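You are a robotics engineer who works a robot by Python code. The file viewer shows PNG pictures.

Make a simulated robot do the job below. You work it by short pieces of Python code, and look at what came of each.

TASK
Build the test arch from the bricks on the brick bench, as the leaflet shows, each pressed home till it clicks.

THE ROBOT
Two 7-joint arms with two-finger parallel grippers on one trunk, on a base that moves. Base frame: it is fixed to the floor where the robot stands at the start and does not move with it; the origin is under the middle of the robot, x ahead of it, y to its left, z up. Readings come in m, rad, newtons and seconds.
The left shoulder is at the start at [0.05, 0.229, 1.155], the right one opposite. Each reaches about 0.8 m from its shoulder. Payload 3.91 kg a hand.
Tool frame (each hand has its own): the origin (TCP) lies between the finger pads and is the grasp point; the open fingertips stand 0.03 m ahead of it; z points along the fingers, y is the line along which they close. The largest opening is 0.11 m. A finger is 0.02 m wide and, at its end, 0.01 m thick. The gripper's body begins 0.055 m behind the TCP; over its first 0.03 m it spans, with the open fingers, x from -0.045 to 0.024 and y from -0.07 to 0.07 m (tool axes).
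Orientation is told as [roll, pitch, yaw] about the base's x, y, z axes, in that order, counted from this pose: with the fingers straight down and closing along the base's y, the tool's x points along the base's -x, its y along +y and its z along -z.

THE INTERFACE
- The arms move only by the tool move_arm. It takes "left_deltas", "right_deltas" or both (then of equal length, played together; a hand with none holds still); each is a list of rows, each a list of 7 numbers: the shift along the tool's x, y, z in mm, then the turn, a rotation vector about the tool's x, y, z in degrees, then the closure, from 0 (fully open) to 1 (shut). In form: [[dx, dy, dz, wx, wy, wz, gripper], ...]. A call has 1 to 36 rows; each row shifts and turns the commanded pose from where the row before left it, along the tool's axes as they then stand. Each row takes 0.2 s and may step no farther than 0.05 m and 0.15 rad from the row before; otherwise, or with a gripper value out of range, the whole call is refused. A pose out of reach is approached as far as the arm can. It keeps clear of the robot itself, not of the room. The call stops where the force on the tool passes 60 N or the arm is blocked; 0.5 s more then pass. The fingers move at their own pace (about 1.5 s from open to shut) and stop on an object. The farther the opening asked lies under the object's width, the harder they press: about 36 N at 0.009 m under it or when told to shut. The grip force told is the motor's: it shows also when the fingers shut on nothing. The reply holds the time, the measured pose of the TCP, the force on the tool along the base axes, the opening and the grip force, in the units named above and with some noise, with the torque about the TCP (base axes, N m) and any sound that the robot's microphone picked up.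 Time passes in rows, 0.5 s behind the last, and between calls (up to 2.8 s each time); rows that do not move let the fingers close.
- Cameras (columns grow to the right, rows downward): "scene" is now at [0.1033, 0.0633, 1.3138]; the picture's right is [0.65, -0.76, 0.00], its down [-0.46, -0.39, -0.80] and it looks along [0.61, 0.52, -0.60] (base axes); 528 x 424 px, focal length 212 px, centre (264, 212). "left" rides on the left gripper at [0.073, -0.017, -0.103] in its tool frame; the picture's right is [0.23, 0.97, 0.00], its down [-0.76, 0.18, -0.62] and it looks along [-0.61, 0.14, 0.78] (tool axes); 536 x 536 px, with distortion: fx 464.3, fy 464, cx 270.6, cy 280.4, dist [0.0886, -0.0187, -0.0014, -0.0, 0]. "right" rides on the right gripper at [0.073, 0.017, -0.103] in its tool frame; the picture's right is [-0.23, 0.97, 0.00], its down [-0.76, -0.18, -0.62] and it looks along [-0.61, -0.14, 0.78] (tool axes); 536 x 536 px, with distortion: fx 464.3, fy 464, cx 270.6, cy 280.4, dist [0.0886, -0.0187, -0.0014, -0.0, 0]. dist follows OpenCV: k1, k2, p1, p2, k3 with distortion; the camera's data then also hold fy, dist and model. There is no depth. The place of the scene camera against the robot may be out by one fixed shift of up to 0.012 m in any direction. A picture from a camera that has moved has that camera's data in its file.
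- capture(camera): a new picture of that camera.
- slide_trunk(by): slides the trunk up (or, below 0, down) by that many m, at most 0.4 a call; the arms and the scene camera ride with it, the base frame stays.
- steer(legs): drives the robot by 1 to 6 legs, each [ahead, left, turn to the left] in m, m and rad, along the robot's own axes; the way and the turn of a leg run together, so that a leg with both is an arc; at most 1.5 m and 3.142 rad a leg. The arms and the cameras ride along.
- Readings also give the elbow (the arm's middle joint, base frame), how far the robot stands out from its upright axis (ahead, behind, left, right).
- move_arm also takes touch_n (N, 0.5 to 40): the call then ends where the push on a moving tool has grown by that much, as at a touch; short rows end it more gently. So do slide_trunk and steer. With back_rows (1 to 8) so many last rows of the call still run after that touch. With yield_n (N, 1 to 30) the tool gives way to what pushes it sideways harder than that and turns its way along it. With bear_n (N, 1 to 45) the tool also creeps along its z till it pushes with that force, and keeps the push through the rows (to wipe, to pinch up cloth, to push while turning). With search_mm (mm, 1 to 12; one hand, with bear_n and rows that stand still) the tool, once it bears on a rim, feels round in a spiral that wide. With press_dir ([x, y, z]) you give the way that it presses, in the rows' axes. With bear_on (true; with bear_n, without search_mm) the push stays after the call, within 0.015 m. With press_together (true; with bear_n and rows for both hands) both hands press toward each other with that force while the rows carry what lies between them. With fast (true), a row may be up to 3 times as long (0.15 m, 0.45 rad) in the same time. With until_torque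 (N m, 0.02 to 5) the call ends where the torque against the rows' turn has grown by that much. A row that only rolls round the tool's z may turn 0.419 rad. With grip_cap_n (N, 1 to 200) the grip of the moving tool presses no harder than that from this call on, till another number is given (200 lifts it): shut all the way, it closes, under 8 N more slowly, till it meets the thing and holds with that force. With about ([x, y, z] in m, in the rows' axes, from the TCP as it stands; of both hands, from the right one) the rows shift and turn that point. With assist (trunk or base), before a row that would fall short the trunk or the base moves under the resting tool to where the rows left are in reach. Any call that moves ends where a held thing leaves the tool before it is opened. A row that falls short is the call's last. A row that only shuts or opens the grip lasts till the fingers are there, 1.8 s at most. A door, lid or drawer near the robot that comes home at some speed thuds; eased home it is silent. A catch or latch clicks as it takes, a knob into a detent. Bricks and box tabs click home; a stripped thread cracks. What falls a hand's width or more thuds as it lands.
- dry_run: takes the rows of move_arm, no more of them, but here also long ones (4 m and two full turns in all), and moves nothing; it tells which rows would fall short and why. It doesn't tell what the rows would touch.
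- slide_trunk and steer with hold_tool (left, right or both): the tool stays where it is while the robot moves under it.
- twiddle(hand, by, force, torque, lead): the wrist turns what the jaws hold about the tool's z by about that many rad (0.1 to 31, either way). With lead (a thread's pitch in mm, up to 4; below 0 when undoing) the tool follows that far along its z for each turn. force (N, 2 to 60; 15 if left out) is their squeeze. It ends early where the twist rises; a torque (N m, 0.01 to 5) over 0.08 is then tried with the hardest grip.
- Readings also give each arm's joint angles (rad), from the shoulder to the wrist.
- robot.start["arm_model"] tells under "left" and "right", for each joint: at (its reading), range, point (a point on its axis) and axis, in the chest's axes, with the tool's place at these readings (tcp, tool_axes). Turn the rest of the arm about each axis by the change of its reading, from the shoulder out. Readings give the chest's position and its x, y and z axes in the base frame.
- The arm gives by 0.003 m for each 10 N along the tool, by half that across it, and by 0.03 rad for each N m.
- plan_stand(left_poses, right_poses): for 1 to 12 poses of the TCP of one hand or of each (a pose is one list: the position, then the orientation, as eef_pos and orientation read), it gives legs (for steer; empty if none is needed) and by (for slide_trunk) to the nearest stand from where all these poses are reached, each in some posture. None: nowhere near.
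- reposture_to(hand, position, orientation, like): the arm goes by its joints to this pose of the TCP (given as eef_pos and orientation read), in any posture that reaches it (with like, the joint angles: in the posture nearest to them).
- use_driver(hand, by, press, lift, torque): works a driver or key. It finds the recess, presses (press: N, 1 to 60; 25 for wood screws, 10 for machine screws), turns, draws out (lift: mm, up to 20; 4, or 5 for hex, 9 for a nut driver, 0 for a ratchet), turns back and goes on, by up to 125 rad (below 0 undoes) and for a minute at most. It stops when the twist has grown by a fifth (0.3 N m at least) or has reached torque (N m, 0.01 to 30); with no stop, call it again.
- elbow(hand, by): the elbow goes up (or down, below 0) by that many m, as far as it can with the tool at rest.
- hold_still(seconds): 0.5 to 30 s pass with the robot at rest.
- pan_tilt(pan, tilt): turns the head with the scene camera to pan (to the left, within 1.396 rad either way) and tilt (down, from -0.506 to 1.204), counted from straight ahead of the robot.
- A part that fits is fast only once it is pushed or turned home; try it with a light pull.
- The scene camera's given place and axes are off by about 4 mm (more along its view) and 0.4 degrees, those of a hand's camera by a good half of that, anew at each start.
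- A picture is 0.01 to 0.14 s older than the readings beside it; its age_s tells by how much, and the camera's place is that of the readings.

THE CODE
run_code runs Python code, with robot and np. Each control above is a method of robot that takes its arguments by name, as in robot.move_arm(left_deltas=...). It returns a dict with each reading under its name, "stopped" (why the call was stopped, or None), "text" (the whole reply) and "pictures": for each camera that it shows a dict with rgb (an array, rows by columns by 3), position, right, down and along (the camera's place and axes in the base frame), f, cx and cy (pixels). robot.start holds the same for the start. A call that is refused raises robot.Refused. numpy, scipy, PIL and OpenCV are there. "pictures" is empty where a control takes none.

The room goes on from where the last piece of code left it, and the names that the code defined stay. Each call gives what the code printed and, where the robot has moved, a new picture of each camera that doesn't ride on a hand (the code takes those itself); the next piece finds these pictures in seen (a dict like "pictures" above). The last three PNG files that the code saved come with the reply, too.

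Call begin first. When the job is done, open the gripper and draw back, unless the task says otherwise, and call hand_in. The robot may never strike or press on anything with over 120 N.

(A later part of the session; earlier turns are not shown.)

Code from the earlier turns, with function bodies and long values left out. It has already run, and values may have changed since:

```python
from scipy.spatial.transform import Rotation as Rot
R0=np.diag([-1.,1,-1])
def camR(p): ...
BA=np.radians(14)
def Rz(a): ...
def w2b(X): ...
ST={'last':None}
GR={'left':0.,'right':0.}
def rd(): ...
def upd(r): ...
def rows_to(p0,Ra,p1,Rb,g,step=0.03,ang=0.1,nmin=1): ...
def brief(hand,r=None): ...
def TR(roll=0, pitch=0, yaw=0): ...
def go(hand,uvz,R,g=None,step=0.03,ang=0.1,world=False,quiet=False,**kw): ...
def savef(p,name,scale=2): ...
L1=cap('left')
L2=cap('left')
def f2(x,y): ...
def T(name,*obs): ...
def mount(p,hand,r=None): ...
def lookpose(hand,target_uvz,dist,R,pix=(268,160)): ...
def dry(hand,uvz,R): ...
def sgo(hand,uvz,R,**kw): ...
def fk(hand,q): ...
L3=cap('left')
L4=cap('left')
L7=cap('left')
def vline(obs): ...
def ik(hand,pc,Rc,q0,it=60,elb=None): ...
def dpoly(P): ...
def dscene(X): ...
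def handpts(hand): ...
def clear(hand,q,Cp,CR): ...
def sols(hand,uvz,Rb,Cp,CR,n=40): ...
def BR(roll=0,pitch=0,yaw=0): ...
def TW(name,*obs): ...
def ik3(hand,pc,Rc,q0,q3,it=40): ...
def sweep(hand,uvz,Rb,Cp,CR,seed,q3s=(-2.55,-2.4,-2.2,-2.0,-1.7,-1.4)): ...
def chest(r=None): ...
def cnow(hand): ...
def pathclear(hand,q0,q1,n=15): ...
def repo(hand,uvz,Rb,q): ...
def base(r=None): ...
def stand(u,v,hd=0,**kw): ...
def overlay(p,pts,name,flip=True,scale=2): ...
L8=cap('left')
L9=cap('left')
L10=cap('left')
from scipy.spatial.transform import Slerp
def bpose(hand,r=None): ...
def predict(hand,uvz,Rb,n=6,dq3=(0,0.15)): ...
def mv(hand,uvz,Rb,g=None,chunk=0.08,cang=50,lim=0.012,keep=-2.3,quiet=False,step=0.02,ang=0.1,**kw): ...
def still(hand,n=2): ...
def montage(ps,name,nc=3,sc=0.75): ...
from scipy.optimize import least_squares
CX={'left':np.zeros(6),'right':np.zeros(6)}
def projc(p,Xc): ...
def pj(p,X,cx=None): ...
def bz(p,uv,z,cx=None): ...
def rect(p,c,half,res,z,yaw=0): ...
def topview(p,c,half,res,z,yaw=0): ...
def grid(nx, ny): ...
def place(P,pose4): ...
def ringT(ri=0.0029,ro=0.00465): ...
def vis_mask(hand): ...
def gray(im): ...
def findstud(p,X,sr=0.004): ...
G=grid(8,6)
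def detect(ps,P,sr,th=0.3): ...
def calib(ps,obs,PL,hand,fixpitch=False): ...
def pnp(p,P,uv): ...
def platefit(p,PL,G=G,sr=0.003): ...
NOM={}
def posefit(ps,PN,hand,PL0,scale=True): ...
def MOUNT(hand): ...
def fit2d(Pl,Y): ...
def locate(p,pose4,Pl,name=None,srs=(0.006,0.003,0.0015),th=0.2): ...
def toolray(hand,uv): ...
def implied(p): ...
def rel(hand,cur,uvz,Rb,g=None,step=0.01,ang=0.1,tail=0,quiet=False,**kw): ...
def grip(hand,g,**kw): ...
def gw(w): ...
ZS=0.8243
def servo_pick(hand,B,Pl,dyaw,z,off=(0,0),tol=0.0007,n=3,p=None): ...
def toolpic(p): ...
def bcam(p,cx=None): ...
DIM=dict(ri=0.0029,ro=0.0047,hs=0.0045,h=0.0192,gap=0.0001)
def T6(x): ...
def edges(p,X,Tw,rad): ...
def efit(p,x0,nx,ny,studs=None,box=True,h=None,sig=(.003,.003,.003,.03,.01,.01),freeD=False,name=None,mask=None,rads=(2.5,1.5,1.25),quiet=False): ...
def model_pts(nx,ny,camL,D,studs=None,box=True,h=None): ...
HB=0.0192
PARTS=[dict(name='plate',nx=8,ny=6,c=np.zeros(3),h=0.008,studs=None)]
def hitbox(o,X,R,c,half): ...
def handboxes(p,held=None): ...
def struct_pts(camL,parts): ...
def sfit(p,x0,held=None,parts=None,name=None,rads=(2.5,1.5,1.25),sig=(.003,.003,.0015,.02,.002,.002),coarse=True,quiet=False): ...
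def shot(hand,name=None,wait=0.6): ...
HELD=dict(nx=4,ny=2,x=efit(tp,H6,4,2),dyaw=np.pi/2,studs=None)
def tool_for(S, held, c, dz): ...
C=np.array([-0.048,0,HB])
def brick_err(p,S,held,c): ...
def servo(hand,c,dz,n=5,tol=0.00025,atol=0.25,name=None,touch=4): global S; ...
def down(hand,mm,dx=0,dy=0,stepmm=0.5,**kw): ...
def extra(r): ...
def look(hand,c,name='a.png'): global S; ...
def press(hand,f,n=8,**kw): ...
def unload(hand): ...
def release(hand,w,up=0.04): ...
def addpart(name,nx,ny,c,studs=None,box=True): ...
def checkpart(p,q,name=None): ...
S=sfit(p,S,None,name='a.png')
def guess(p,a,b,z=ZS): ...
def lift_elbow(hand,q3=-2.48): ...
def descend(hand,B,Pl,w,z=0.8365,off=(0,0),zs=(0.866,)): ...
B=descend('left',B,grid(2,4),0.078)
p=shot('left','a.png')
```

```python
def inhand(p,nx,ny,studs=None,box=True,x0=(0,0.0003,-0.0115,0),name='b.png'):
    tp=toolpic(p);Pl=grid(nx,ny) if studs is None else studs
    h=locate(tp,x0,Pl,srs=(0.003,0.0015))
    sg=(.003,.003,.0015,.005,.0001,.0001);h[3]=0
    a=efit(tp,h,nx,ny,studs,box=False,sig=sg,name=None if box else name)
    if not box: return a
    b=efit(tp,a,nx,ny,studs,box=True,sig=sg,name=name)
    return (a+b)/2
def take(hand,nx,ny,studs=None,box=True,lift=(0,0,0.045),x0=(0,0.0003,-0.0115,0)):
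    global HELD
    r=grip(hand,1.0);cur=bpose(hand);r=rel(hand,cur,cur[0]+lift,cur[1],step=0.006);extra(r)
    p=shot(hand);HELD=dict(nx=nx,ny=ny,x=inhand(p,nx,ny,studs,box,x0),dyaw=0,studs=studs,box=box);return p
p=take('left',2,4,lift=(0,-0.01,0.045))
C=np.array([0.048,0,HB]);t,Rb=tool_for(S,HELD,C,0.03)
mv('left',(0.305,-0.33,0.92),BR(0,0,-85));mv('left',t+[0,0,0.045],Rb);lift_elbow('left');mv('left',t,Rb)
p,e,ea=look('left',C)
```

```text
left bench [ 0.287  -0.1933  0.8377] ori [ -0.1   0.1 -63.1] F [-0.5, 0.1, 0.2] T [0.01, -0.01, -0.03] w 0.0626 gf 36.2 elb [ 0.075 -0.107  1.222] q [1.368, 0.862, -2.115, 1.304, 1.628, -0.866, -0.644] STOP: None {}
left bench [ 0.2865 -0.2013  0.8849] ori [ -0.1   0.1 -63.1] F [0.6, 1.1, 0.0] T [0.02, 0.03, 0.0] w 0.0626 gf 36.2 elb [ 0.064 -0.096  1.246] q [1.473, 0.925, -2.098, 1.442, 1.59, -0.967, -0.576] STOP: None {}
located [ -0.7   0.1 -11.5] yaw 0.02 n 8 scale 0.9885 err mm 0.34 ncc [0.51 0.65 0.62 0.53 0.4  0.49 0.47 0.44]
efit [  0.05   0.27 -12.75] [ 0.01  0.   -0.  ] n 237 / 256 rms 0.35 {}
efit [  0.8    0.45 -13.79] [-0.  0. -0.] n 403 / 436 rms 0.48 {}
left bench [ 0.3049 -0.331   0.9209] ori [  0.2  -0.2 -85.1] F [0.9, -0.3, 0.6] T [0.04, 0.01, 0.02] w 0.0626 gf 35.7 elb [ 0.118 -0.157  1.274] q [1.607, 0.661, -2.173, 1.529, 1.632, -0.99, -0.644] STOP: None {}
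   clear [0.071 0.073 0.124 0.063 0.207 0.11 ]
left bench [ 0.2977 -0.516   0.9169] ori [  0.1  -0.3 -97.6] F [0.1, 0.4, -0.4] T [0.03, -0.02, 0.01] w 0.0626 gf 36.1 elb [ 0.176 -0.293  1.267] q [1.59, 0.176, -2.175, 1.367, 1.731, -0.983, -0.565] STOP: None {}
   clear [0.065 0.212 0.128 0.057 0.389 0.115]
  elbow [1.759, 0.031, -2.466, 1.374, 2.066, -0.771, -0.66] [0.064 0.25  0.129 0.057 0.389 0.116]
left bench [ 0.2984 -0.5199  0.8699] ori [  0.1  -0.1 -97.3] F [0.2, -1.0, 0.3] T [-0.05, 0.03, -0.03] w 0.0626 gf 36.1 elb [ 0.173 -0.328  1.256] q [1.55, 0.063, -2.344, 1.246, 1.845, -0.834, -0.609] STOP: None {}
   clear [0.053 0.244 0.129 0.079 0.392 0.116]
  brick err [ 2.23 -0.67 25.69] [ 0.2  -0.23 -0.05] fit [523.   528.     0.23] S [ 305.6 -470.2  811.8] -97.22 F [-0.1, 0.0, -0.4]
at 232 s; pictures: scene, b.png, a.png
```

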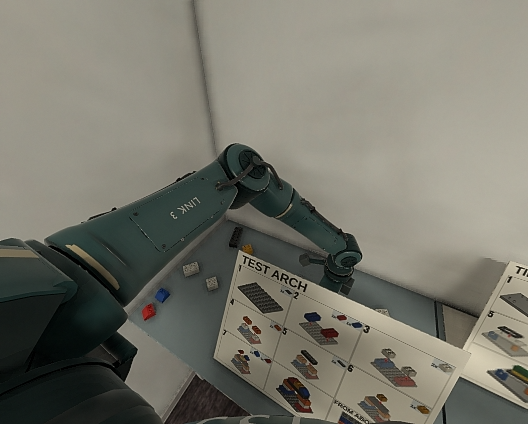

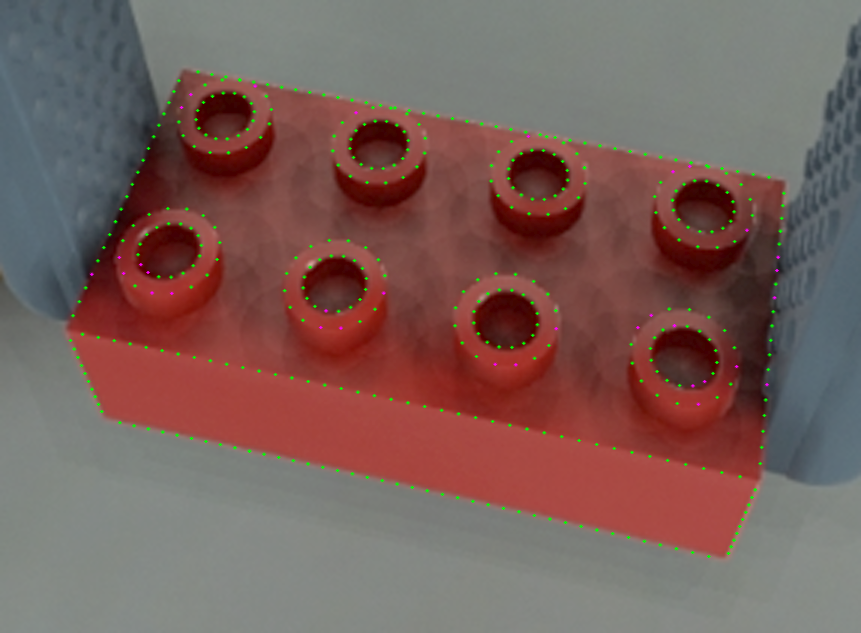

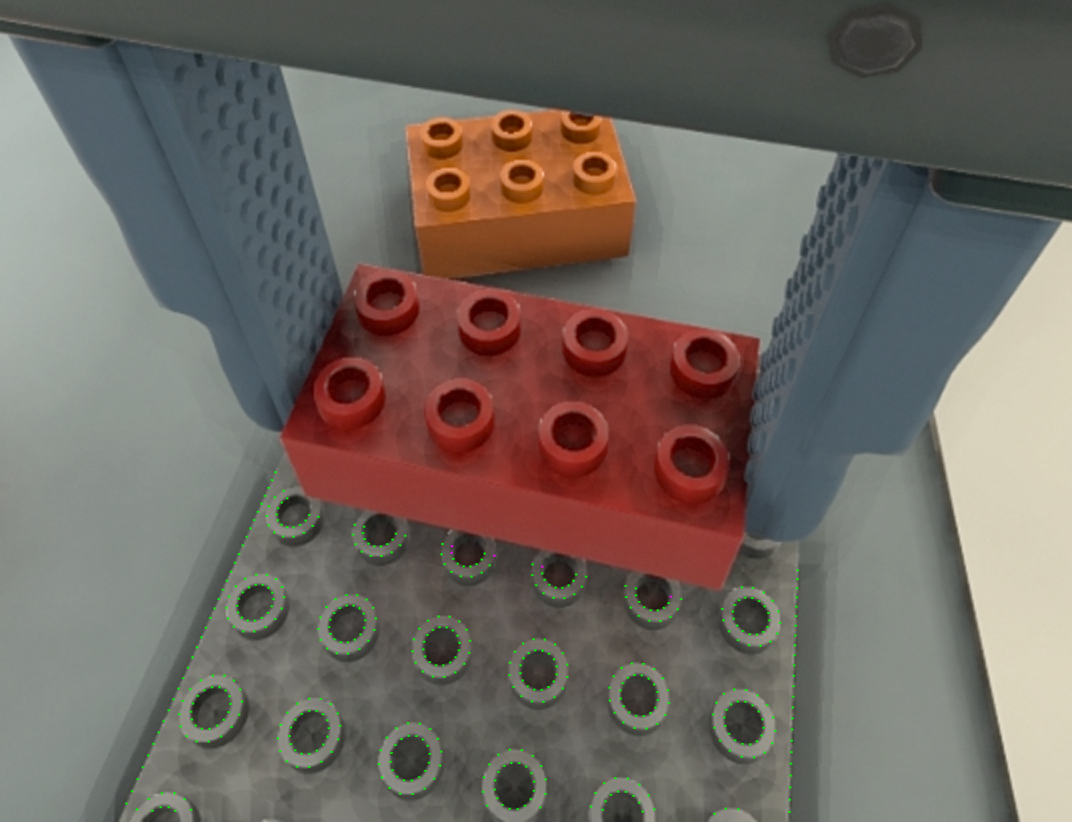

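```python
DIM['gap']=0.0003
def inhand(p,nx,ny,studs=None,box=True,x0=(0,0.0003,-0.0115,0),name='b.png'):
    tp=toolpic(p);Pl=grid(nx,ny) if studs is None else studs
    h=locate(tp,x0,Pl,srs=(0.003,0.0015))
    sg=(.003,.003,.0015,.005,.0001,.0001);h[3]=0
    a=efit(tp,h,nx,ny,studs,box=False,sig=sg,name=None if box else name)
    if box: efit(tp,a,nx,ny,studs,box=True,sig=sg,name=name)
    return a
HELD['x']=inhand(p,2,4)
def servo(hand,c,dz,n=5,tol=0.0005,atol=0.3,name=None,touch=4):
    global S
    for i in range(n+1):
        p=shot(hand);S=sfit(p,S,HELD,name=name,quiet=True)
        e,ea=brick_err(p,S,HELD,c);print('  brick err',np.round(e*1000,2),np.round(ea,2),'fit',np.round(sfit.q,2),'S',np.round(S[:3]*1000,1),round(np.degrees(S[3]),2),'cl',np.round(cnow(hand).min(),3))
        if (np.abs(e[:2]).max()<tol and abs(e[2]-dz)<0.0012 and abs(ea[2])<atol and np.abs(ea[:2]).max()<0.4) or i==n: break
        if sfit.q[2]>0.6 or sfit.q[0]<60: raise RuntimeError('poor fit')
        t,Rb=tool_for(S,HELD,c,dz);cur=implied(p)
        if np.linalg.norm(t-cur[0])<0.003:
            t=cur[0]+0.65*(t-cur[0]);Rb=Slerp([0,1],Rot.from_matrix([cur[1],Rb]))(0.65).as_matrix()
        r=rel(hand,cur,t,Rb,step=0.004,quiet=True,touch_n=touch)
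        if r['stopped']: brief(hand);raise RuntimeError('touch')
    return p,e,ea
def approach(hand,C):
    servo(hand,C,0.014,n=1);p,e,ea=servo(hand,C,0.0075)
    r=down(hand,8,dx=0.5*e[0]*1000,dy=-0.5*e[1]*1000,touch_n=4)
    return look(hand,C)
p,e,ea=approach('left',C)
```

```text
located [ -0.6   0.  -11.5] yaw -0.12 n 8 scale 0.9879 err mm 0.36 ncc [0.57 0.68 0.61 0.57 0.48 0.56 0.56 0.51]
efit [  0.17   0.26 -12.85] [-0.07  0.   -0.  ] n 245 / 256 rms 0.28 {}
efit [  0.28   0.27 -12.9 ] [-0.07  0.   -0.  ] n 413 / 436 rms 0.39 {}
  brick err [ 2.13 -0.7  25.95] [ 0.2  -0.24 -0.14] fit [524.   527.     0.28] S [ 305.6 -470.1  812. ] -97.21 cl 0.053
  brick err [-0.72 -1.31 16.5 ] [-0.28  0.21 -0.1 ] fit [488.   489.     0.28] S [ 304.6 -470.9  812.6] -97.17 cl 0.045
  brick err [-0.64 -1.36 16.51] [-0.28  0.2  -0.12] fit [492.   492.     0.29] S [ 304.7 -470.8  812.6] -97.15 cl 0.045
  brick err [0.29 0.48 7.6 ] [ 0.3   0.27 -0.06] fit [479.   481.     0.32] S [ 305.6 -470.3  811.4] -97.09 cl 0.039
left bench [ 0.2983 -0.517   0.8495] ori [  0.3   0.2 -97.1] F [0.8, 1.0, 0.1] T [0.02, 0.01, -0.02] w 0.0626 gf 35.2 elb [ 0.168 -0.312  1.216] q [1.417, 0.117, -2.194, 1.194, 1.66, -0.92, -0.595] STOP: stopped in row 11 (left hand): the force on the tool changed by as much as was asked; the commanded pose now lies on the row's line, as far along as the tool got {}
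   >> stopped in row 11 (left hand): the force on the tool changed by as much as was asked; the commanded pose now lies on the row's line, as far along as the tool got
  brick err [-1.31 -0.69  4.19] [ 0.34  0.2  -0.02] fit [500.   501.     0.32] S [ 305.  -470.5  812.5] -97.23 F [0.1, -0.2, 0.4]
at 240 s; pictures: scene, b.png, a.png
```

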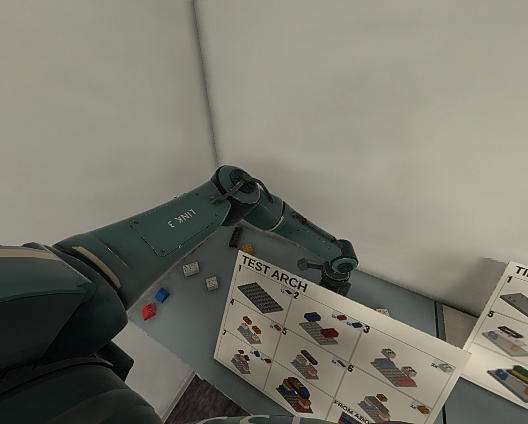

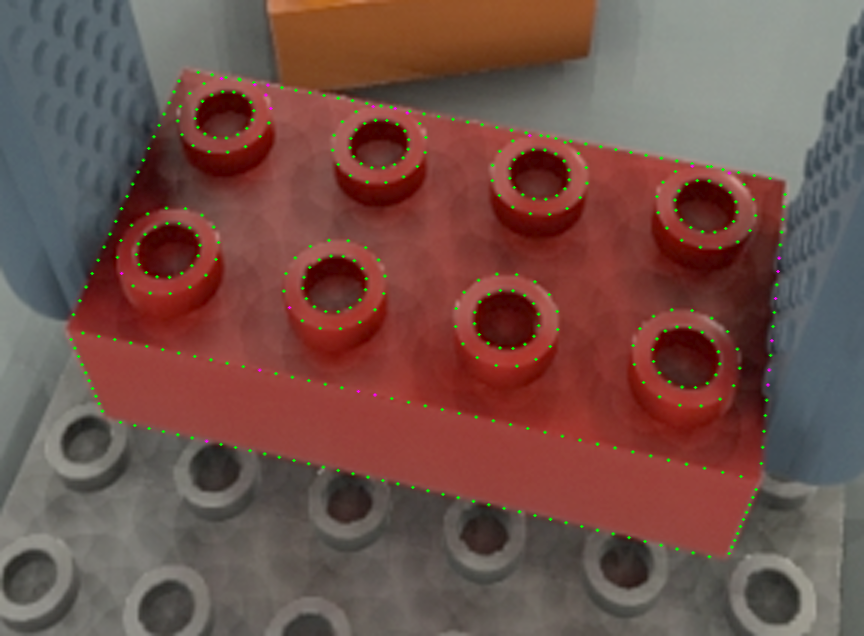

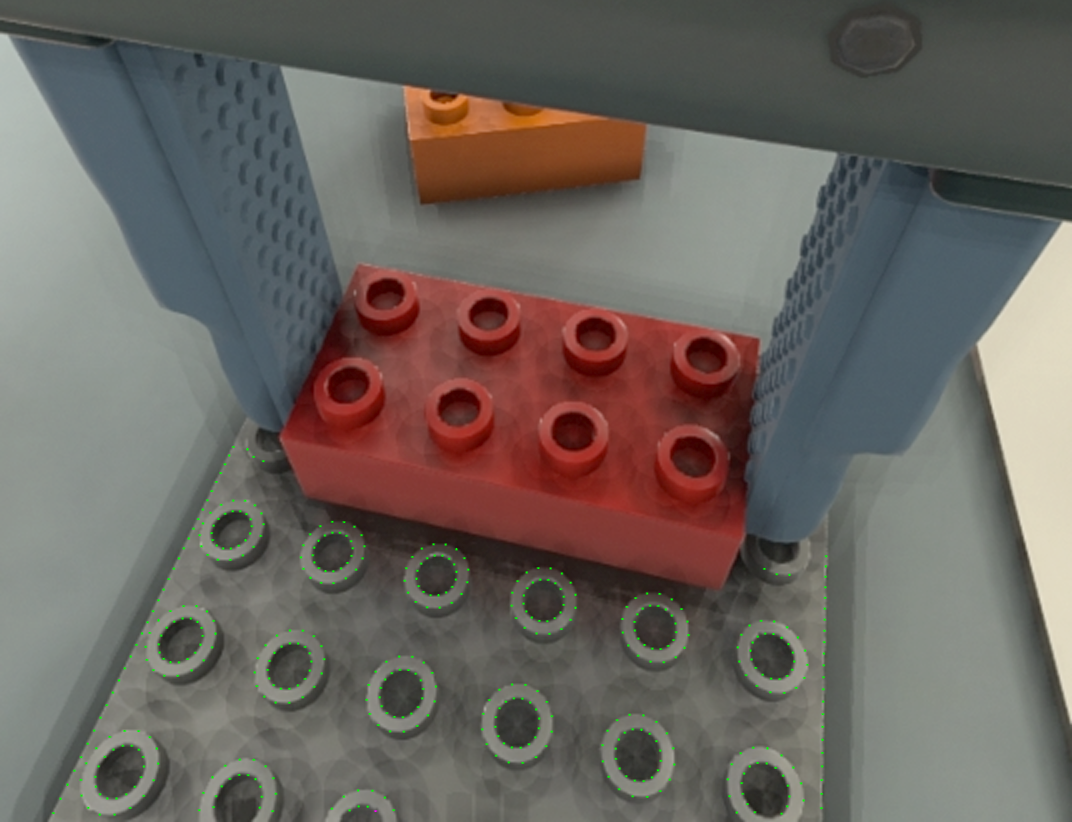

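```python
def nudge(hand,d,ea=(0,0,0),n=2):
    # d, ea in plate axes (tool heading along the plate's x when HELD['dyaw']==0)
    Rr=R0@Rz(-HELD['dyaw']);dd=Rr@np.array(d)*1000/n;w=Rr@np.array(ea,float)/n
    r=upd(robot.move_arm(**{hand+'_deltas':[[*map(float,dd),*map(float,w),GR[hand]]]*n}));extra(r);return r
def seat(hand,C,tries=6):
    for i in range(tries):
        p,e,ea=look(hand,C)
        lat=np.abs(e[:2]).max()
        if e[2]<0.0036 and lat<0.0007: return True
        if lat>0.0005:
            nudge(hand,[-0.8*e[0],-0.8*e[1],max(0,0.0052-e[2]) if e[2]<0.0052 else 0.0052-e[2]],-0.6*ea)
        else:
            nudge(hand,[-0.6*e[0],-0.6*e[1],0.0022-e[2]],n=4)
    p,e,ea=look(hand,C);return e[2]<0.0036 and np.abs(e[:2]).max()<0.0007
print(seat('left',C))
```

```text
brick err [-1.24 -0.67  4.17] [ 0.36  0.2  -0.03] fit [499.   501.     0.32] S [ 305.1 -470.5  812.5] -97.23 F [0.2, 0.4, -0.3]
  brick err [-0.06 -0.22  5.8 ] [-0.05 -0.2  -0.05] fit [491.   494.     0.32] S [ 305.6 -470.7  811.8] -97.21 F [-0.1, 0.5, -0.9]
  brick err [ 0.03 -0.02  3.19] [ 0.01 -0.14 -0.03] fit [489.   490.     0.34] S [ 305.8 -471.1  812.8] -97.11 F [-0.6, 0.4, 5.0]
True
at 243 s; pictures: scene, a.png
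```

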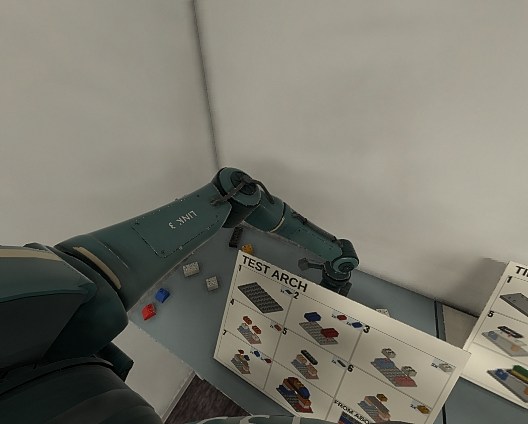

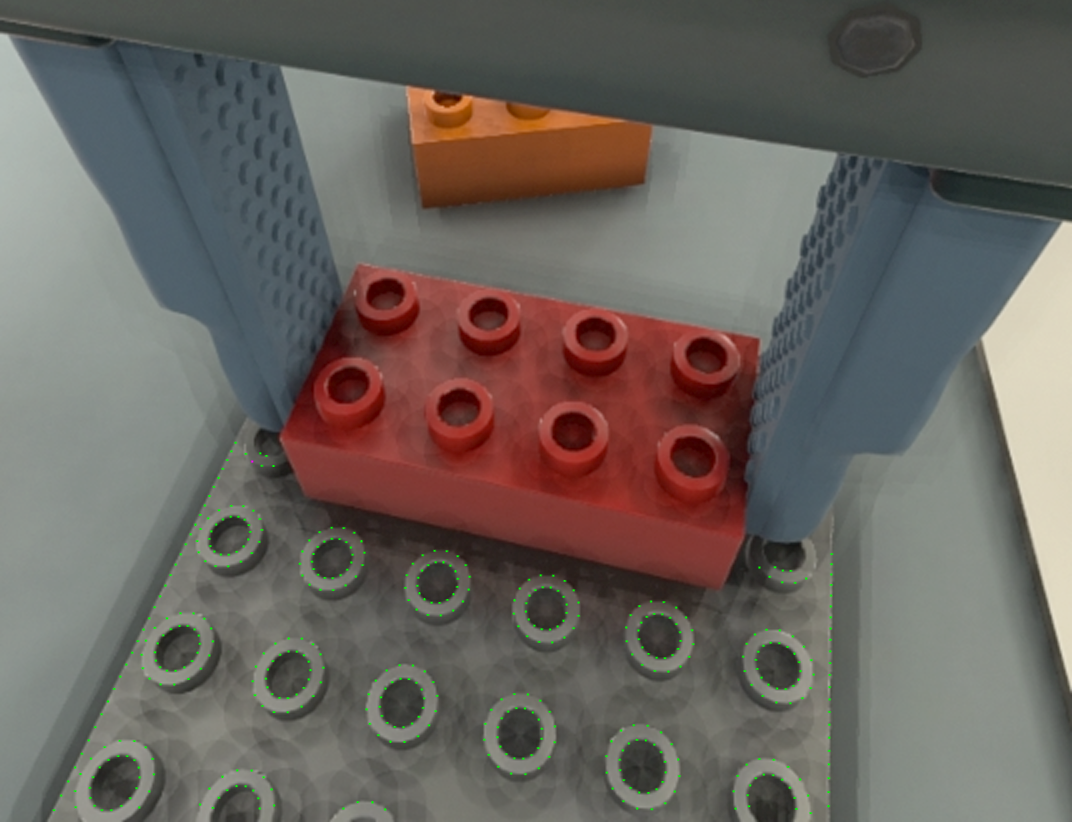

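```python
def unload(hand):
    for i in range(4):
        r=upd(robot.hold_still(seconds=0.5));F=r[hand+'_contact_force'][2];print('  Fz',F)
        if F<6: break
        mm=min(8,(F-2)*0.33)
        upd(robot.move_arm(**{hand+'_deltas':[[0,0,-mm/3,0,0,0,GR[hand]]]*3}))
def finish(hand,name,C,w,f=25,up=0.06):
    global S
    r=press(hand,f);p,e,ea=look(hand,C)
    if 'click' not in str(r.get('heard','')) or abs(e[2])>0.0008: print('NO CLICK / not home');return False
    release(hand,w,up);p=shot(hand)
    addpart(name,HELD['nx'],HELD['ny'],C,HELD['studs'],HELD.get('box',True));S=sfit(p,S,None,name='a.png');checkpart(p,PARTS[-1]);return True
finish('left','red',C,0.08)
```

```text
left bench [ 0.2998 -0.5192  0.8444] ori [ -0.2   0.  -97.1] F [-6.5, 2.6, 23.4] T [0.08, 0.22, -0.05] w 0.0626 gf 36.3 elb [ 0.17  -0.319  1.214] q [1.391, 0.105, -2.176, 1.147, 1.669, -0.932, -0.628] STOP: None {'heard': 'click'}
   >> heard: click
  brick err [ 0.04  0.   -0.21] [-0.12  0.05 -0.06] fit [482.   487.     0.32] S [ 305.8 -471.2  812.1] -97.17 F [-6.4, 2.7, 23.5]
  Fz 23.9
  Fz 6.9
  Fz 5.8
left bench [ 0.2995 -0.5201  0.8459] ori [ -0.1  -0.1 -97.1] F [-0.5, 0.0, 0.0] T [0.01, 0.01, -0.02] w 0.0805 gf 0.2 elb [ 0.169 -0.317  1.211] q [1.395, 0.11, -2.173, 1.162, 1.656, -0.932, -0.616] STOP: None {}
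left bench [ 0.2994 -0.5197  0.9024] ori [ -0.1  -0.1 -97.1] F [-0.1, 0.5, 0.3] T [0.01, 0.0, -0.01] w 0.0805 gf 0.0 elb [ 0.171 -0.297  1.249] q [1.52, 0.171, -2.135, 1.314, 1.679, -1.004, -0.569] STOP: None {}
sfit [ 304.96 -471.29  812.4 ] [-97.2    0.02  -0.14] n 953 / 958 rms 0.31
red offset mm [ 0.04  0.02 -0.25] deg [ 0.02 -0.06  0.12]
at 254 s; pictures: scene, a.png
```

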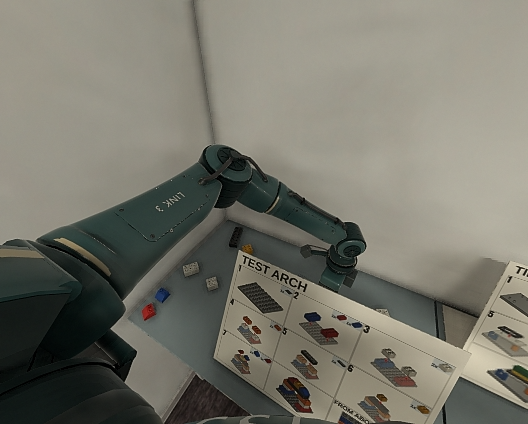

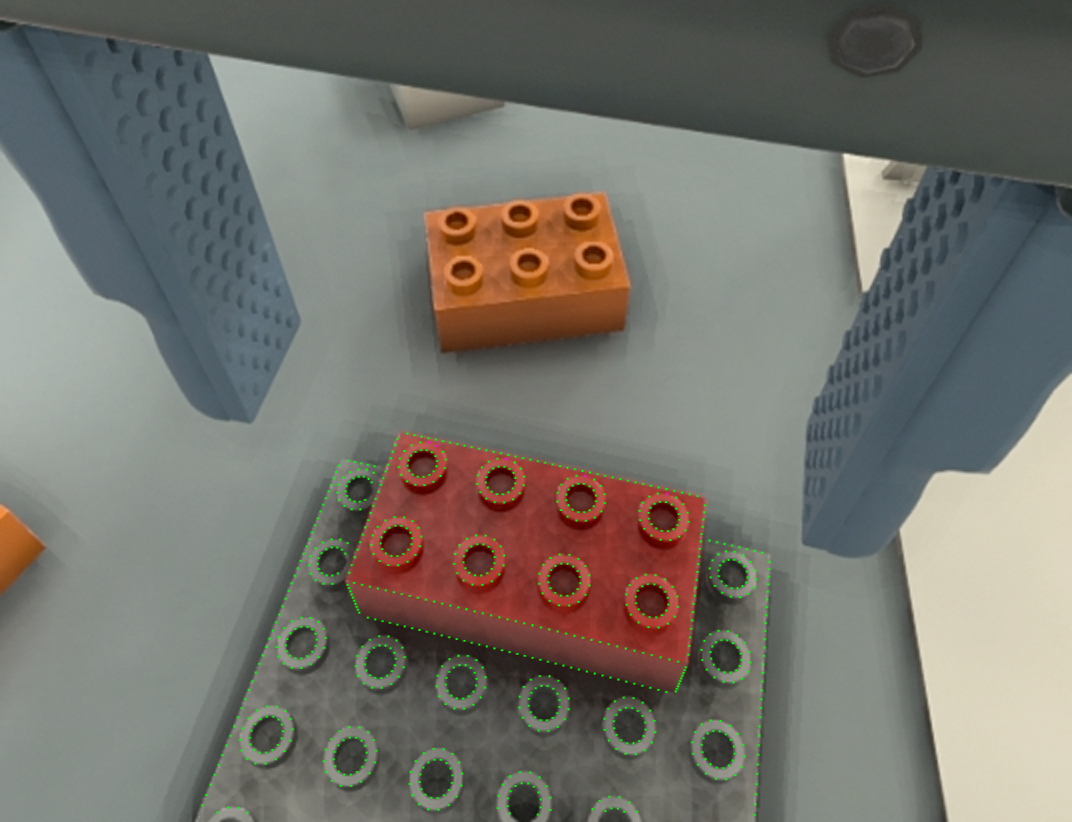

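```python
Cp,CR=chest();print(Cp);q0=ST['last']['left_joint angles']
def tilted(c,yaw,pit,hz=0.011):
    Rb=BR(0,pit,yaw);return np.array([c[0],c[1],0.8+hz])-Rb@np.array([0,0,0.025]),Rb
for n,c,yaw,pit in [('whiteR',(0.345,-0.675),-64,-20),('whiteR',(0.345,-0.675),-64,-30),('orange1',(0.433,-0.513),-24.6,-15),('orange1',(0.433,-0.513),-24.6,-22),('orange2',(0.31,-0.595),-166.3,0),('orange2',(0.31,-0.595),13.7,0),('whiteL',(0.19,-0.178),-42,0),('black',(0.40,-0.129),-70,0),('black',(0.40,-0.129),19.7,0),('yellow',(0.365,-0.204),-42,0)]:
    t,Rb=tilted(c,yaw,pit);print(n,yaw,pit,t);sd=np.array(q0);sd[6]+=np.radians(yaw+97);sweep('left',t,Rb,Cp,CR,sd,(-2.5,-2.3,-2.1))
print('RIGHT',ST['last']['right_joint angles'])
for n,uvz,yaw in [('whiteR',(0.345,-0.675,0.8365),-64),('whiteR',(0.345,-0.675,0.8365),26),('pillar',(0.3,-0.52,0.863),-97),('pillar',(0.3,-0.52,0.863),83)]:
    print(n,yaw);sweep('right',uvz,BR(0,0,yaw),Cp,CR,[1.6,0.1,-2.4,1.4,-1.3,0.7,-2.0-np.radians(yaw)],(-2.5,-2.2))
```

```text
[-0.1853 -0.5621  1.2781]
whiteR -64 -20 [ 0.3413 -0.6673  0.8345]
    [0.019 0.25  0.114 0.124 0.529 0.073] [ 1.34 -0.3  -2.5   0.68  2.33 -0.55 -0.37] [ 0.15 -0.44  1.19]
    [0.013 0.25  0.114 0.124 0.529 0.073] [ 1.29 -0.25 -2.3   0.68  2.05 -0.61 -0.29] [ 0.15 -0.42  1.18]
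    [0.004 0.25  0.114 0.124 0.529 0.073] [ 1.22 -0.2  -2.1   0.68  1.81 -0.68 -0.25] [ 0.14 -0.41  1.17]
whiteR -64 -30 [ 0.3395 -0.6638  0.8327]
    [0.015 0.25  0.129 0.12  0.515 0.08 ] [ 1.37 -0.21 -2.5   0.86  2.38 -0.28 -0.43] [ 0.16 -0.41  1.2 ]
    [0.008 0.25  0.129 0.12  0.515 0.08 ] [ 1.3  -0.14 -2.3   0.86  2.   -0.36 -0.25] [ 0.16 -0.39  1.18]
    [-0.002  0.25   0.129  0.12   0.515  0.08 ] [ 1.23 -0.08 -2.1   0.86  1.73 -0.46 -0.18] [ 0.15 -0.38  1.16]
orange1 -24.6 -15 [ 0.4271 -0.5103  0.8351]
    [0.036 0.25  0.045 0.168 0.407 0.004] [ 1.32 -0.11 -2.5   0.52  2.26 -0.67  0.11] [ 0.16 -0.38  1.19]
    [0.028 0.25  0.045 0.168 0.407 0.004] [ 1.28 -0.07 -2.3   0.52  2.02 -0.72  0.16] [ 0.16 -0.37  1.18]
    [0.018 0.25  0.045 0.168 0.407 0.004] [ 1.24 -0.04 -2.1   0.52  1.8  -0.77  0.18] [ 0.15 -0.36  1.17]
orange1 -24.6 -22 [ 0.4245 -0.5091  0.8342]
    [0.045 0.25  0.067 0.165 0.401 0.014] [ 1.38 -0.03 -2.5   0.76  2.03 -0.46  0.35] [ 0.17 -0.36  1.2 ]
    [0.035 0.25  0.067 0.165 0.401 0.014] [ 1.33  0.02 -2.3   0.76  1.78 -0.54  0.41] [ 0.16 -0.34  1.19]
    [0.022 0.246 0.067 0.165 0.401 0.014] [ 1.27  0.07 -2.1   0.76  1.57 -0.61  0.42] [ 0.16 -0.33  1.18]
orange2 -166.3 0 [ 0.31  -0.595  0.836]
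    [0.034 0.25  0.117 0.11  0.503 0.077] [ 1.42 -0.25 -2.5   0.83  2.16 -0.84 -1.98] [ 0.16 -0.42  1.22]
    [0.028 0.25  0.117 0.11  0.503 0.077] [ 1.36 -0.18 -2.3   0.83  1.91 -0.93 -1.93] [ 0.16 -0.4   1.2 ]
    [0.018 0.25  0.117 0.11  0.503 0.077] [ 1.28 -0.13 -2.1   0.83  1.69 -1.02 -1.9 ] [ 0.15 -0.39  1.18]
orange2 13.7 0 [ 0.31  -0.595  0.836]
    [0.034 0.25  0.117 0.08  0.498 0.117] [ 1.42 -0.25 -2.5   0.83  2.16 -0.84  1.16] [ 0.16 -0.42  1.22]
    [0.028 0.25  0.117 0.08  0.498 0.117] [ 1.36 -0.18 -2.3   0.83  1.91 -0.93  1.21] [ 0.16 -0.4   1.2 ]
    [0.018 0.25  0.117 0.08  0.498 0.117] [ 1.28 -0.13 -2.1   0.83  1.69 -1.02  1.24] [ 0.15 -0.39  1.18]
whiteL -42 0 [ 0.19  -0.178  0.836]
    [ 0.078 -0.007  0.237  0.076  0.092  0.217] [ 1.59  1.02 -2.5   1.67  1.46 -0.66 -0.03] [ 0.04 -0.08  1.26]
    [ 0.078 -0.017  0.237  0.076  0.092  0.217] [ 1.46  1.09 -2.3   1.67  1.39 -0.76 -0.05] [ 0.02 -0.07  1.25]
    [ 0.078 -0.023  0.237  0.076  0.092  0.217] [ 1.32  1.13 -2.1   1.67  1.33 -0.83 -0.08] [ 0.   -0.06  1.23]
black -70 0 [ 0.4   -0.129  0.836]
    -2.5 None
    -2.3 None
    -2.1 None
black 19.7 0 [ 0.4   -0.129  0.836]
    -2.5 None
    -2.3 None
    -2.1 None
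yellow -42 0 [ 0.365 -0.204  0.836]
    [0.103 0.114 0.062 0.179 0.118 0.042] [ 1.44  0.49 -2.5   0.83  2.29 -0.8  -0.64] [ 0.14 -0.2   1.22]
    [0.104 0.102 0.062 0.179 0.118 0.042] [ 1.38  0.55 -2.3   0.83  2.08 -0.87 -0.58] [ 0.13 -0.18  1.21]
    [0.103 0.093 0.062 0.178 0.118 0.042] [ 1.31  0.59 -2.1   0.83  1.89 -0.93 -0.54] [ 0.12 -0.18  1.2 ]
RIGHT [1.614, 1.602, -1.363, 2.426, -1.377, 1.735, -2.103]
whiteR -64
    [0.059 0.597 0.082 0.137 0.55  0.059] [ 1.48  0.08 -2.5   1.   -1.02  0.77 -1.3 ] [ 0.17 -0.8   1.24]
    [0.049 0.597 0.082 0.137 0.55  0.059] [ 1.38  0.19 -2.2   1.   -1.36  0.91 -1.22] [ 0.16 -0.83  1.21]
whiteR 26
    [0.059 0.597 0.082 0.105 0.574 0.071] [ 1.48  0.08 -2.5   1.   -1.02  0.77 -2.87] [ 0.17 -0.8   1.24]
    [0.049 0.597 0.082 0.105 0.574 0.071] [ 1.38  0.19 -2.2   1.   -1.36  0.91 -2.8 ] [ 0.16 -0.83  1.21]
pillar -97
    [0.047 0.442 0.127 0.084 0.398 0.115] [ 1.52 -0.25 -2.5   0.95 -0.97  0.83 -0.46] [ 0.16 -0.7   1.25]
    [0.039 0.442 0.127 0.084 0.398 0.115] [ 1.4  -0.14 -2.2   0.95 -1.34  0.98 -0.37] [ 0.16 -0.73  1.22]
pillar 83
    -2.5 None
    -2.2 None
at 254 s; pictures: none, as the robot has not moved
```

```python
mv('left',(0.31,-0.45,0.96),BR(0,0,-90));mv('left',(0.335,-0.26,0.97),BR(0,0,-70))
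Cp,CR=chest();tgt=np.array([0.29,-0.72,1.17]);Rb=BR(0,0,-64)
q=ik3('right',CR.T@(tgt-Cp),CR.T@Rb,[2.1,0.2,-2.2,1.5,-0.9,1.3,-1.2],-2.25);print(q)
c,Z=pathclear('right',ST['last']['right_joint angles'],q);print(c);print(Z)
```

```text
left bench [ 0.3114 -0.4484  0.9564] ori [ -0.2   0.1 -90.1] F [-0.3, 0.2, 0.1] T [0.02, 0.02, -0.02] w 0.0805 gf 0.1 elb [ 0.165 -0.246  1.307] q [1.719, 0.34, -2.225, 1.473, 1.803, -0.995, -0.557] STOP: None {}
   clear [0.095 0.162 0.115 0.062 0.325 0.105]
left bench [ 0.3331 -0.2584  0.9702] ori [ -0.2  -0.1 -70.1] F [-0.5, 0.4, -0.1] T [-0.02, 0.01, 0.0] w 0.0805 gf 0.0 elb [ 0.1   -0.131  1.301] q [1.714, 0.761, -2.196, 1.415, 1.78, -1.075, -0.656] STOP: None {}
   clear [0.131 0.047 0.091 0.096 0.143 0.07 ]
[ 2.2464  0.5142 -2.25    1.6778 -0.9995  1.2582 -1.1574]
[[0.2168 0.642  0.137 ]
 [0.1397 0.5952 0.1144]]
[[ 0.0866 -0.8936  1.1462]
 [ 0.1032 -0.8774  1.1455]
 [ 0.1189 -0.861   1.1453]
 [ 0.1338 -0.8446  1.1456]
 [ 0.148  -0.8285  1.1461]
 [ 0.1617 -0.8129  1.1468]
 [ 0.175  -0.7978  1.1476]
 [ 0.1881 -0.7837  1.1484]
 [ 0.2011 -0.7706  1.1494]
 [ 0.2144 -0.7586  1.1506]
 [ 0.2281 -0.748   1.1523]
 [ 0.2424 -0.7388  1.1547]
 [ 0.2574 -0.7311  1.1582]
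 [ 0.2733 -0.7249  1.1631]
 [ 0.29   -0.72    1.17  ]]
at 265 s; pictures: scene
```

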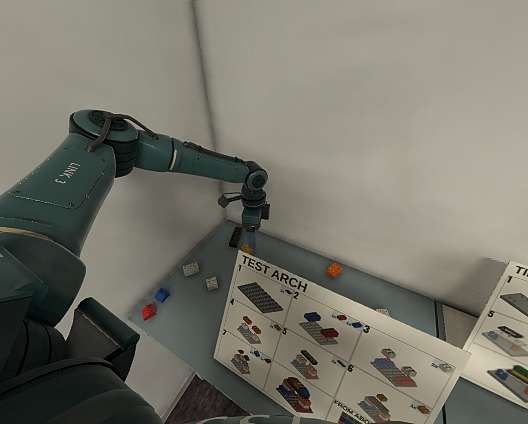

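```python
def handpts(hand):
    s=-1 if hand=='left' else 1
    P=[[x,y,z,0.] for x in(-0.045,-0.01,0.024) for y in(-0.07,-0.035,0,0.035,0.07) for z in(-0.055,-0.085,-0.11)]
    P+=[[0.08,s*0.018,-0.11,0.027],[0,0,-0.135,0.05]]
    w=max(ST['last'][hand+'_gripper_width'],0.11*(1-GR[hand]))/2
    P+=[[0,k*(w+0.005),z,0.011] for k in(1,-1) for z in(0.02,0,-0.02,-0.04)]
    return np.array(P)
sgo('right',(0.09,-0.88,1.22),TR(0,0,-11))
Cp,CR=chest();tgt=np.array([0.29,-0.70,1.22])
q=ik3('right',CR.T@(tgt-Cp),CR.T@Rb,q,-2.25);c,Z=pathclear('right',ST['last']['right_joint angles'],q);print(c,Z[:,2].min())
assert c.min()>0.06
repo('right',tgt,Rb,q)
mv('right',(0.31,-0.60,1.15),BR(0,0,-90));mv('right',(0.31,-0.55,1.0),BR(0,0,-95))
pr=shot('right','a.png')
```

```text
right bench [ 0.0897 -0.8803  1.2206] ori [  0.2  -0.1 -10.9] F [0.1, 0.3, -0.7] T [0.0, 0.01, 0.01] w 0.11 gf 0.0 elb [-0.085 -1.1    1.294] q [1.74, 1.463, -1.194, 2.337, -1.157, 1.937, -1.995] STOP: None {}
[[0.2777 0.622  0.137 ]
 [0.1154 0.5752 0.1144]] 1.2134309038771678
right bench [ 0.291  -0.6998  1.2201] ori [  0.   -0.1 -64.2] F [0.3, 0.1, -0.1] T [-0.01, -0.01, 0.0] w 0.11 gf 0.0 elb [ 0.085 -0.912  1.46 ] q [2.302, 0.459, -2.189, 1.595, -0.922, 1.367, -1.162] STOP: None {}
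clear [0.296 0.621 0.136 0.135 0.575 0.113]
right bench [ 0.3096 -0.6002  1.1519] ori [  0.    0.2 -89.8] F [0.9, -0.1, 0.2] T [0.0, -0.01, 0.0] w 0.11 gf 0.1 elb [ 0.131 -0.826  1.435] q [2.14, 0.162, -2.208, 1.431, -0.892, 1.208, -0.62] STOP: None {}
   clear [0.243 0.524 0.118 0.084 0.477 0.107]
right bench [ 0.311  -0.5495  1.    ] ori [ -0.1   0.1 -94.8] F [-0.4, -0.3, -0.1] T [0.0, -0.02, 0.0] w 0.11 gf 0.1 elb [ 0.168 -0.766  1.343] q [1.822, -0.033, -2.283, 1.274, -1.04, 1.002, -0.433] STOP: None {}
   clear [0.12  0.471 0.117 0.057 0.426 0.105]
at 277 s; pictures: scene, a.png
```

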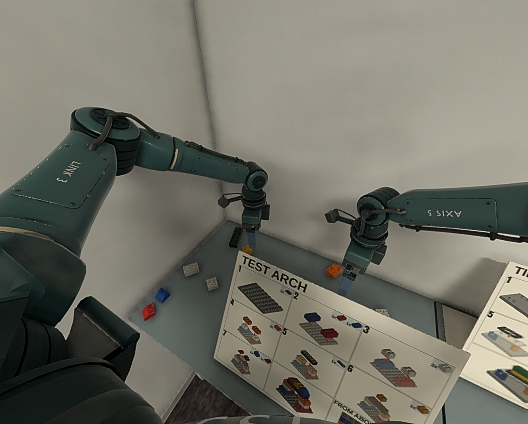

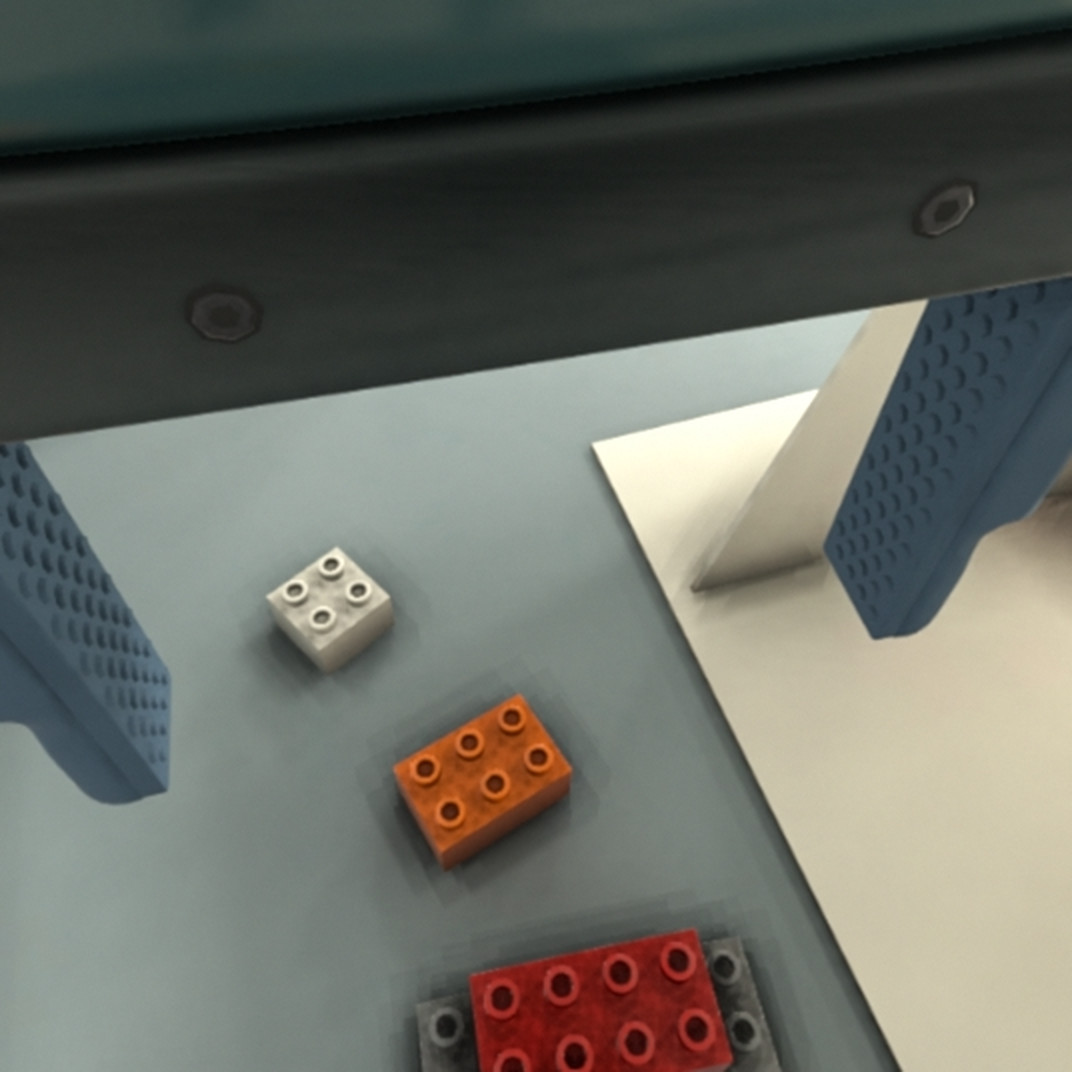

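```python
CALR=[]
for uvz,o in [((0.305,-0.485,0.94),(0,0,-97)),((0.305,-0.495,0.895),(0,0,-97)),((0.32,-0.495,0.92),(0,0,-140)),((0.32,-0.495,0.94),(0,0,-180)),((0.31,-0.495,0.91),(0,0,-120)),((0.305,-0.49,0.92),(0,0,-60)),((0.305,-0.49,0.92),(0,0,-97))]:
    mv('right',uvz,BR(*o),quiet=True);print(np.round(cnow('right').min(),3),ST['last']['right_joint angles']);CALR.append(shot('right'))
montage(CALR,'a.png')
mRs=Rot.from_matrix([p['R'].T@camR(p) for p in CALR]);NOM['right'][1]=mRs.mean().as_matrix()
print(np.mean([p['R'].T@(p['position']-p['tcp']) for p in CALR],0))
SREF=np.array([0.3052,-0.4708,0.8122,np.radians(-97.17),0,0])
ALLS=np.array([c for c in G if not (abs(c[0])>0.035 and abs(c[1])<0.03)]+[c+q['c'] for q in PARTS[1:] for c in grid(2,4)])
for p in CALR:
    ps=locate(p,SREF[:4],np.array([c for c in G if abs(c[0])<0.02]),srs=(0.006,0.003,0.0015))
```

```text
0.051 [1.621, -0.22, -2.253, 1.0, -1.1, 1.035, -0.375]
0.065 [1.548, -0.251, -2.358, 0.932, -1.061, 0.958, -0.417]
0.069 [1.499, -0.195, -2.154, 0.897, -1.251, 1.089, 0.339]
0.063 [1.58, -0.18, -2.183, 0.965, -1.18, 1.08, 1.045]
0.067 [1.452, -0.197, -2.157, 0.883, -1.281, 1.07, -0.007]
0.062 [1.506, -0.183, -2.143, 0.965, -1.286, 1.075, -0.997]
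0.061 [1.499, -0.187, -2.161, 0.963, -1.276, 1.063, -0.353]
[ 0.0727  0.0161 -0.1034]
located [ 305.7 -473.4  812.2] yaw -97.17 n 12 scale 0.9909 err mm 0.38 ncc [0.7  0.76 0.81 0.8  0.74 0.7  0.67 0.75 0.81 0.82 0.79 0.74]
located [ 304.1 -473.8  812.2] yaw -97.07 n 12 scale 0.9867 err mm 0.56 ncc [0.67 0.75 0.78 0.75 0.74 0.72 0.63 0.75 0.83 0.84 0.8  0.74]
located [ 304.6 -473.   812.2] yaw -97.07 n 12 scale 0.9827 err mm 0.69 ncc [0.58 0.64 0.73 0.78 0.78 0.73 0.58 0.61 0.72 0.82 0.82 0.76]
located [ 303.3 -473.7  812.2] yaw -97.08 n 12 scale 0.9892 err mm 0.44 ncc [0.55 0.62 0.69 0.7  0.75 0.72 0.56 0.59 0.69 0.77 0.8  0.76]
located [ 305.1 -472.4  812.2] yaw -97.08 n 11 scale 0.9845 err mm 0.61 ncc [0.61 0.69 0.74 0.77 0.75 0.58 0.64 0.78 0.8  0.83 0.74]
located [ 304.5 -472.3  812.2] yaw -97.19 n 11 scale 0.9915 err mm 0.37 ncc [0.75 0.78 0.79 0.75 0.7  0.74 0.8  0.85 0.82 0.76 0.67]
located [ 304.9 -473.4  812.2] yaw -97.09 n 12 scale 0.992 err mm 0.34 ncc [0.71 0.76 0.78 0.78 0.75 0.71 0.68 0.76 0.83 0.84 0.81 0.73]
at 307 s; pictures: scene, a.png
```

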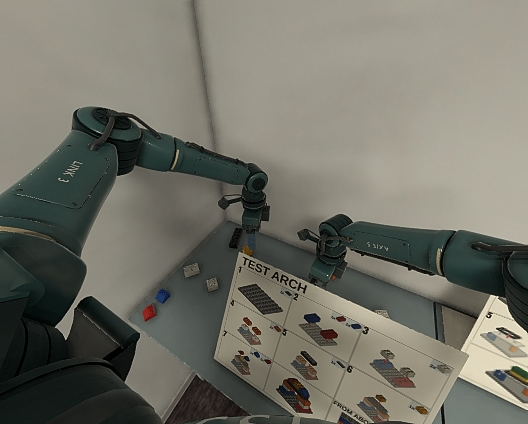

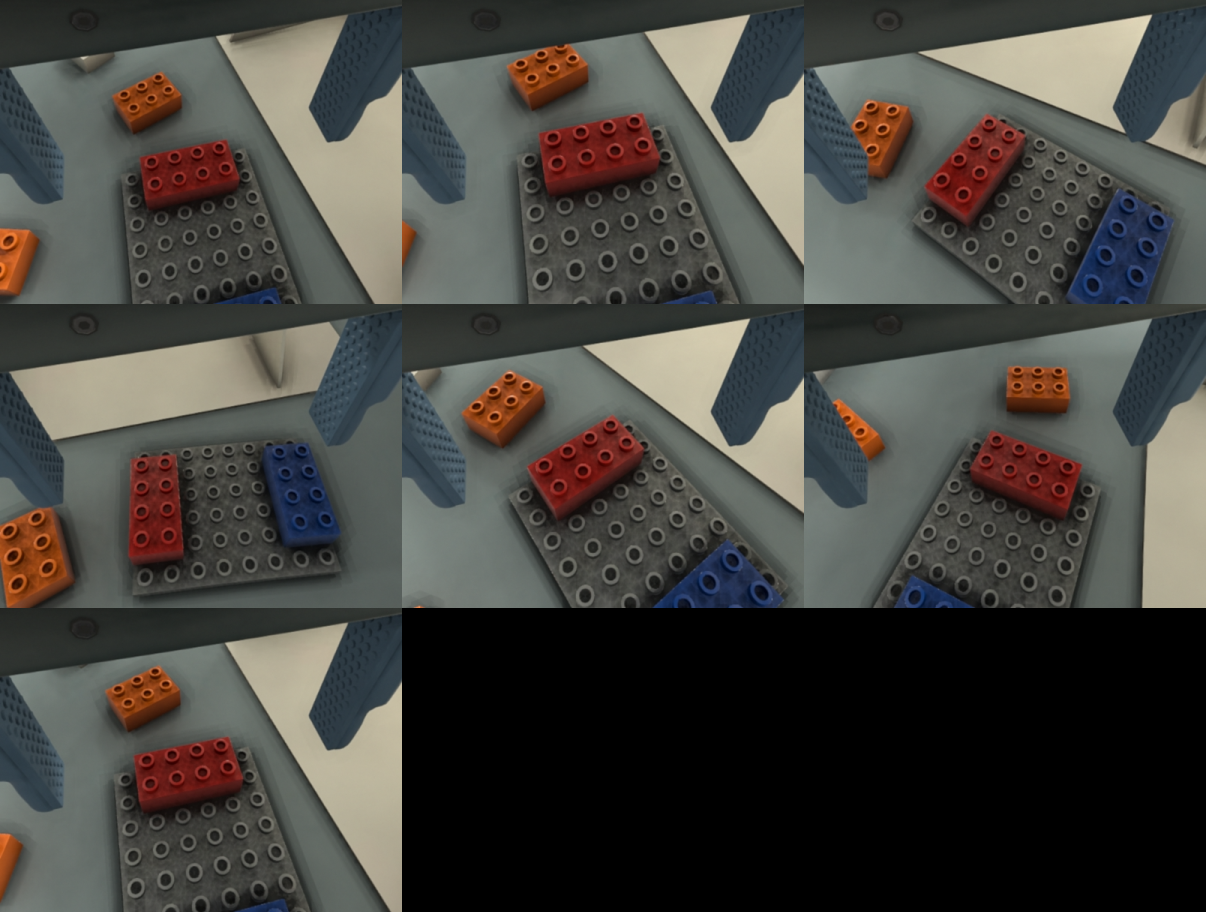

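```python
NOM['right'][0]=np.mean([p['R'].T@(p['position']-p['tcp']) for p in CALR],0)*0.5+0.5*np.array([0.073,0.017,-0.103])
PNR=[]
for p in CALR:
    x=sfit(p,SREF+[0,0,-0.002,0,0,0],None,sig=(.01,.01,.01,.05,.02,.02),rads=(3,2.5,1.5,1.25))
    o,Rc=bcam(p);R,t=T6(x);PNR.append((Rc.T@R,Rc.T@(t-o)))
def res(x):
    out=[];hand='right'
    for p,(R,t) in zip(CALR,PNR):
        Rcam=Rz(x[9])@R.T;ocam=x[6:9]-Rcam@t
        o1,R1=bcam(p,x[:6]);Rt=Rz(-BA)@p['R'];Rn=Rt@NOM[hand][1];o2=w2b(p['tcp'])+Rt@NOM[hand][0]+Rn@x[:3];R2=Rn@Rot.from_rotvec(x[3:6]).as_matrix()
        for o_,R_ in((o1,R1),(o2,R2)): out+=[*((o_-ocam)/0.0006),*(Rot.from_matrix(R_@Rcam.T).as_rotvec()/0.002)]
    return np.r_[out,(x[6:10]-SREF[:4])/[.0006,.0006,.0002,.001]]
s=least_squares(res,np.r_[np.zeros(6),SREF[:4]],x_scale=[.001]*3+[.003]*3+[.001]*3+[.01]);x=s.x
print(x[:3]*1000,np.degrees(x[3:6]),x[6:9],np.degrees(x[9]),np.std(s.fun))
CX['right']=x[:6].copy()
B=locate(pr,[0.345,-0.6746,ZS,np.radians(-64)],grid(2,2));BO2=locate(pr,[0.3095,-0.5954,ZS,np.radians(13.7)],grid(3,2))
mv('right',(0.33,-0.62,0.92),BR(0,0,-70));mv('right',(B[0],B[1],0.90),BR(0,0,np.degrees(B[3])),g=gw(0.052))
p=shot('right','a.png');B=locate(p,B,grid(2,2))
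```

```text
sfit [ 305.51 -473.86  810.23] [-97.15  -0.06  -0.07] n 1413 / 1448 rms 0.35
sfit [ 303.73 -474.42  809.78] [-97.04  -0.06  -0.13] n 1356 / 1383 rms 0.33
sfit [ 303.15 -473.28  808.44] [-97.02  -0.19  -0.17] n 1678 / 1823 rms 0.32
sfit [ 302.33 -473.26  809.66] [-97.07  -0.22  -0.06] n 1892 / 1973 rms 0.34
sfit [ 304.17 -472.94  809.16] [-97.08  -0.13   0.  ] n 1529 / 1606 rms 0.34
sfit [ 304.73 -472.76  810.5 ] [-97.19   0.19   0.14] n 1419 / 1459 rms 0.35
sfit [ 304.71 -473.81  810.61] [-97.06  -0.01  -0.03] n 1380 / 1404 rms 0.34
[-0.2107  0.7839 -2.7864] [ 0.1046 -0.0698  0.0487] [ 0.3051 -0.4723  0.8122] -97.16967930226369 0.9906198504746434
located [ 342.8 -675.8  824.3] yaw -63.38 n 4 scale 0.9996 err mm 0.04 ncc [0.46 0.52 0.45 0.5 ]
located [ 307.6 -596.2  824.3] yaw 14.46 n 6 scale 1.0001 err mm 0.03 ncc [0.51 0.55 0.57 0.58 0.54 0.55]
right bench [ 0.3306 -0.62    0.9194] ori [ -0.1   0.2 -70. ] F [-0.7, -0.2, -0.7] T [-0.01, -0.04, -0.01] w 0.11 gf 0.0 elb [ 0.173 -0.819  1.272] q [1.62, 0.138, -2.231, 1.229, -1.264, 0.983, -0.942] STOP: None {}
   clear [0.093 0.54  0.097 0.084 0.492 0.076]
right bench [ 0.3426 -0.6766  0.9006] ori [ -0.1   0.1 -63.8] F [0.7, -0.1, 0.1] T [0.0, -0.03, -0.03] w 0.0517 gf 0.1 elb [ 0.165 -0.855  1.255] q [1.58, 0.257, -2.236, 1.215, -1.293, 0.962, -1.164] STOP: None {}
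   clear [0.088 0.6   0.082 0.106 0.553 0.06 ]
located [ 343.9 -677.   824.3] yaw -63.33 n 4 scale 1.0086 err mm 0.12 ncc [0.59 0.69 0.57 0.59]
at 314 s; pictures: scene, a.png
```

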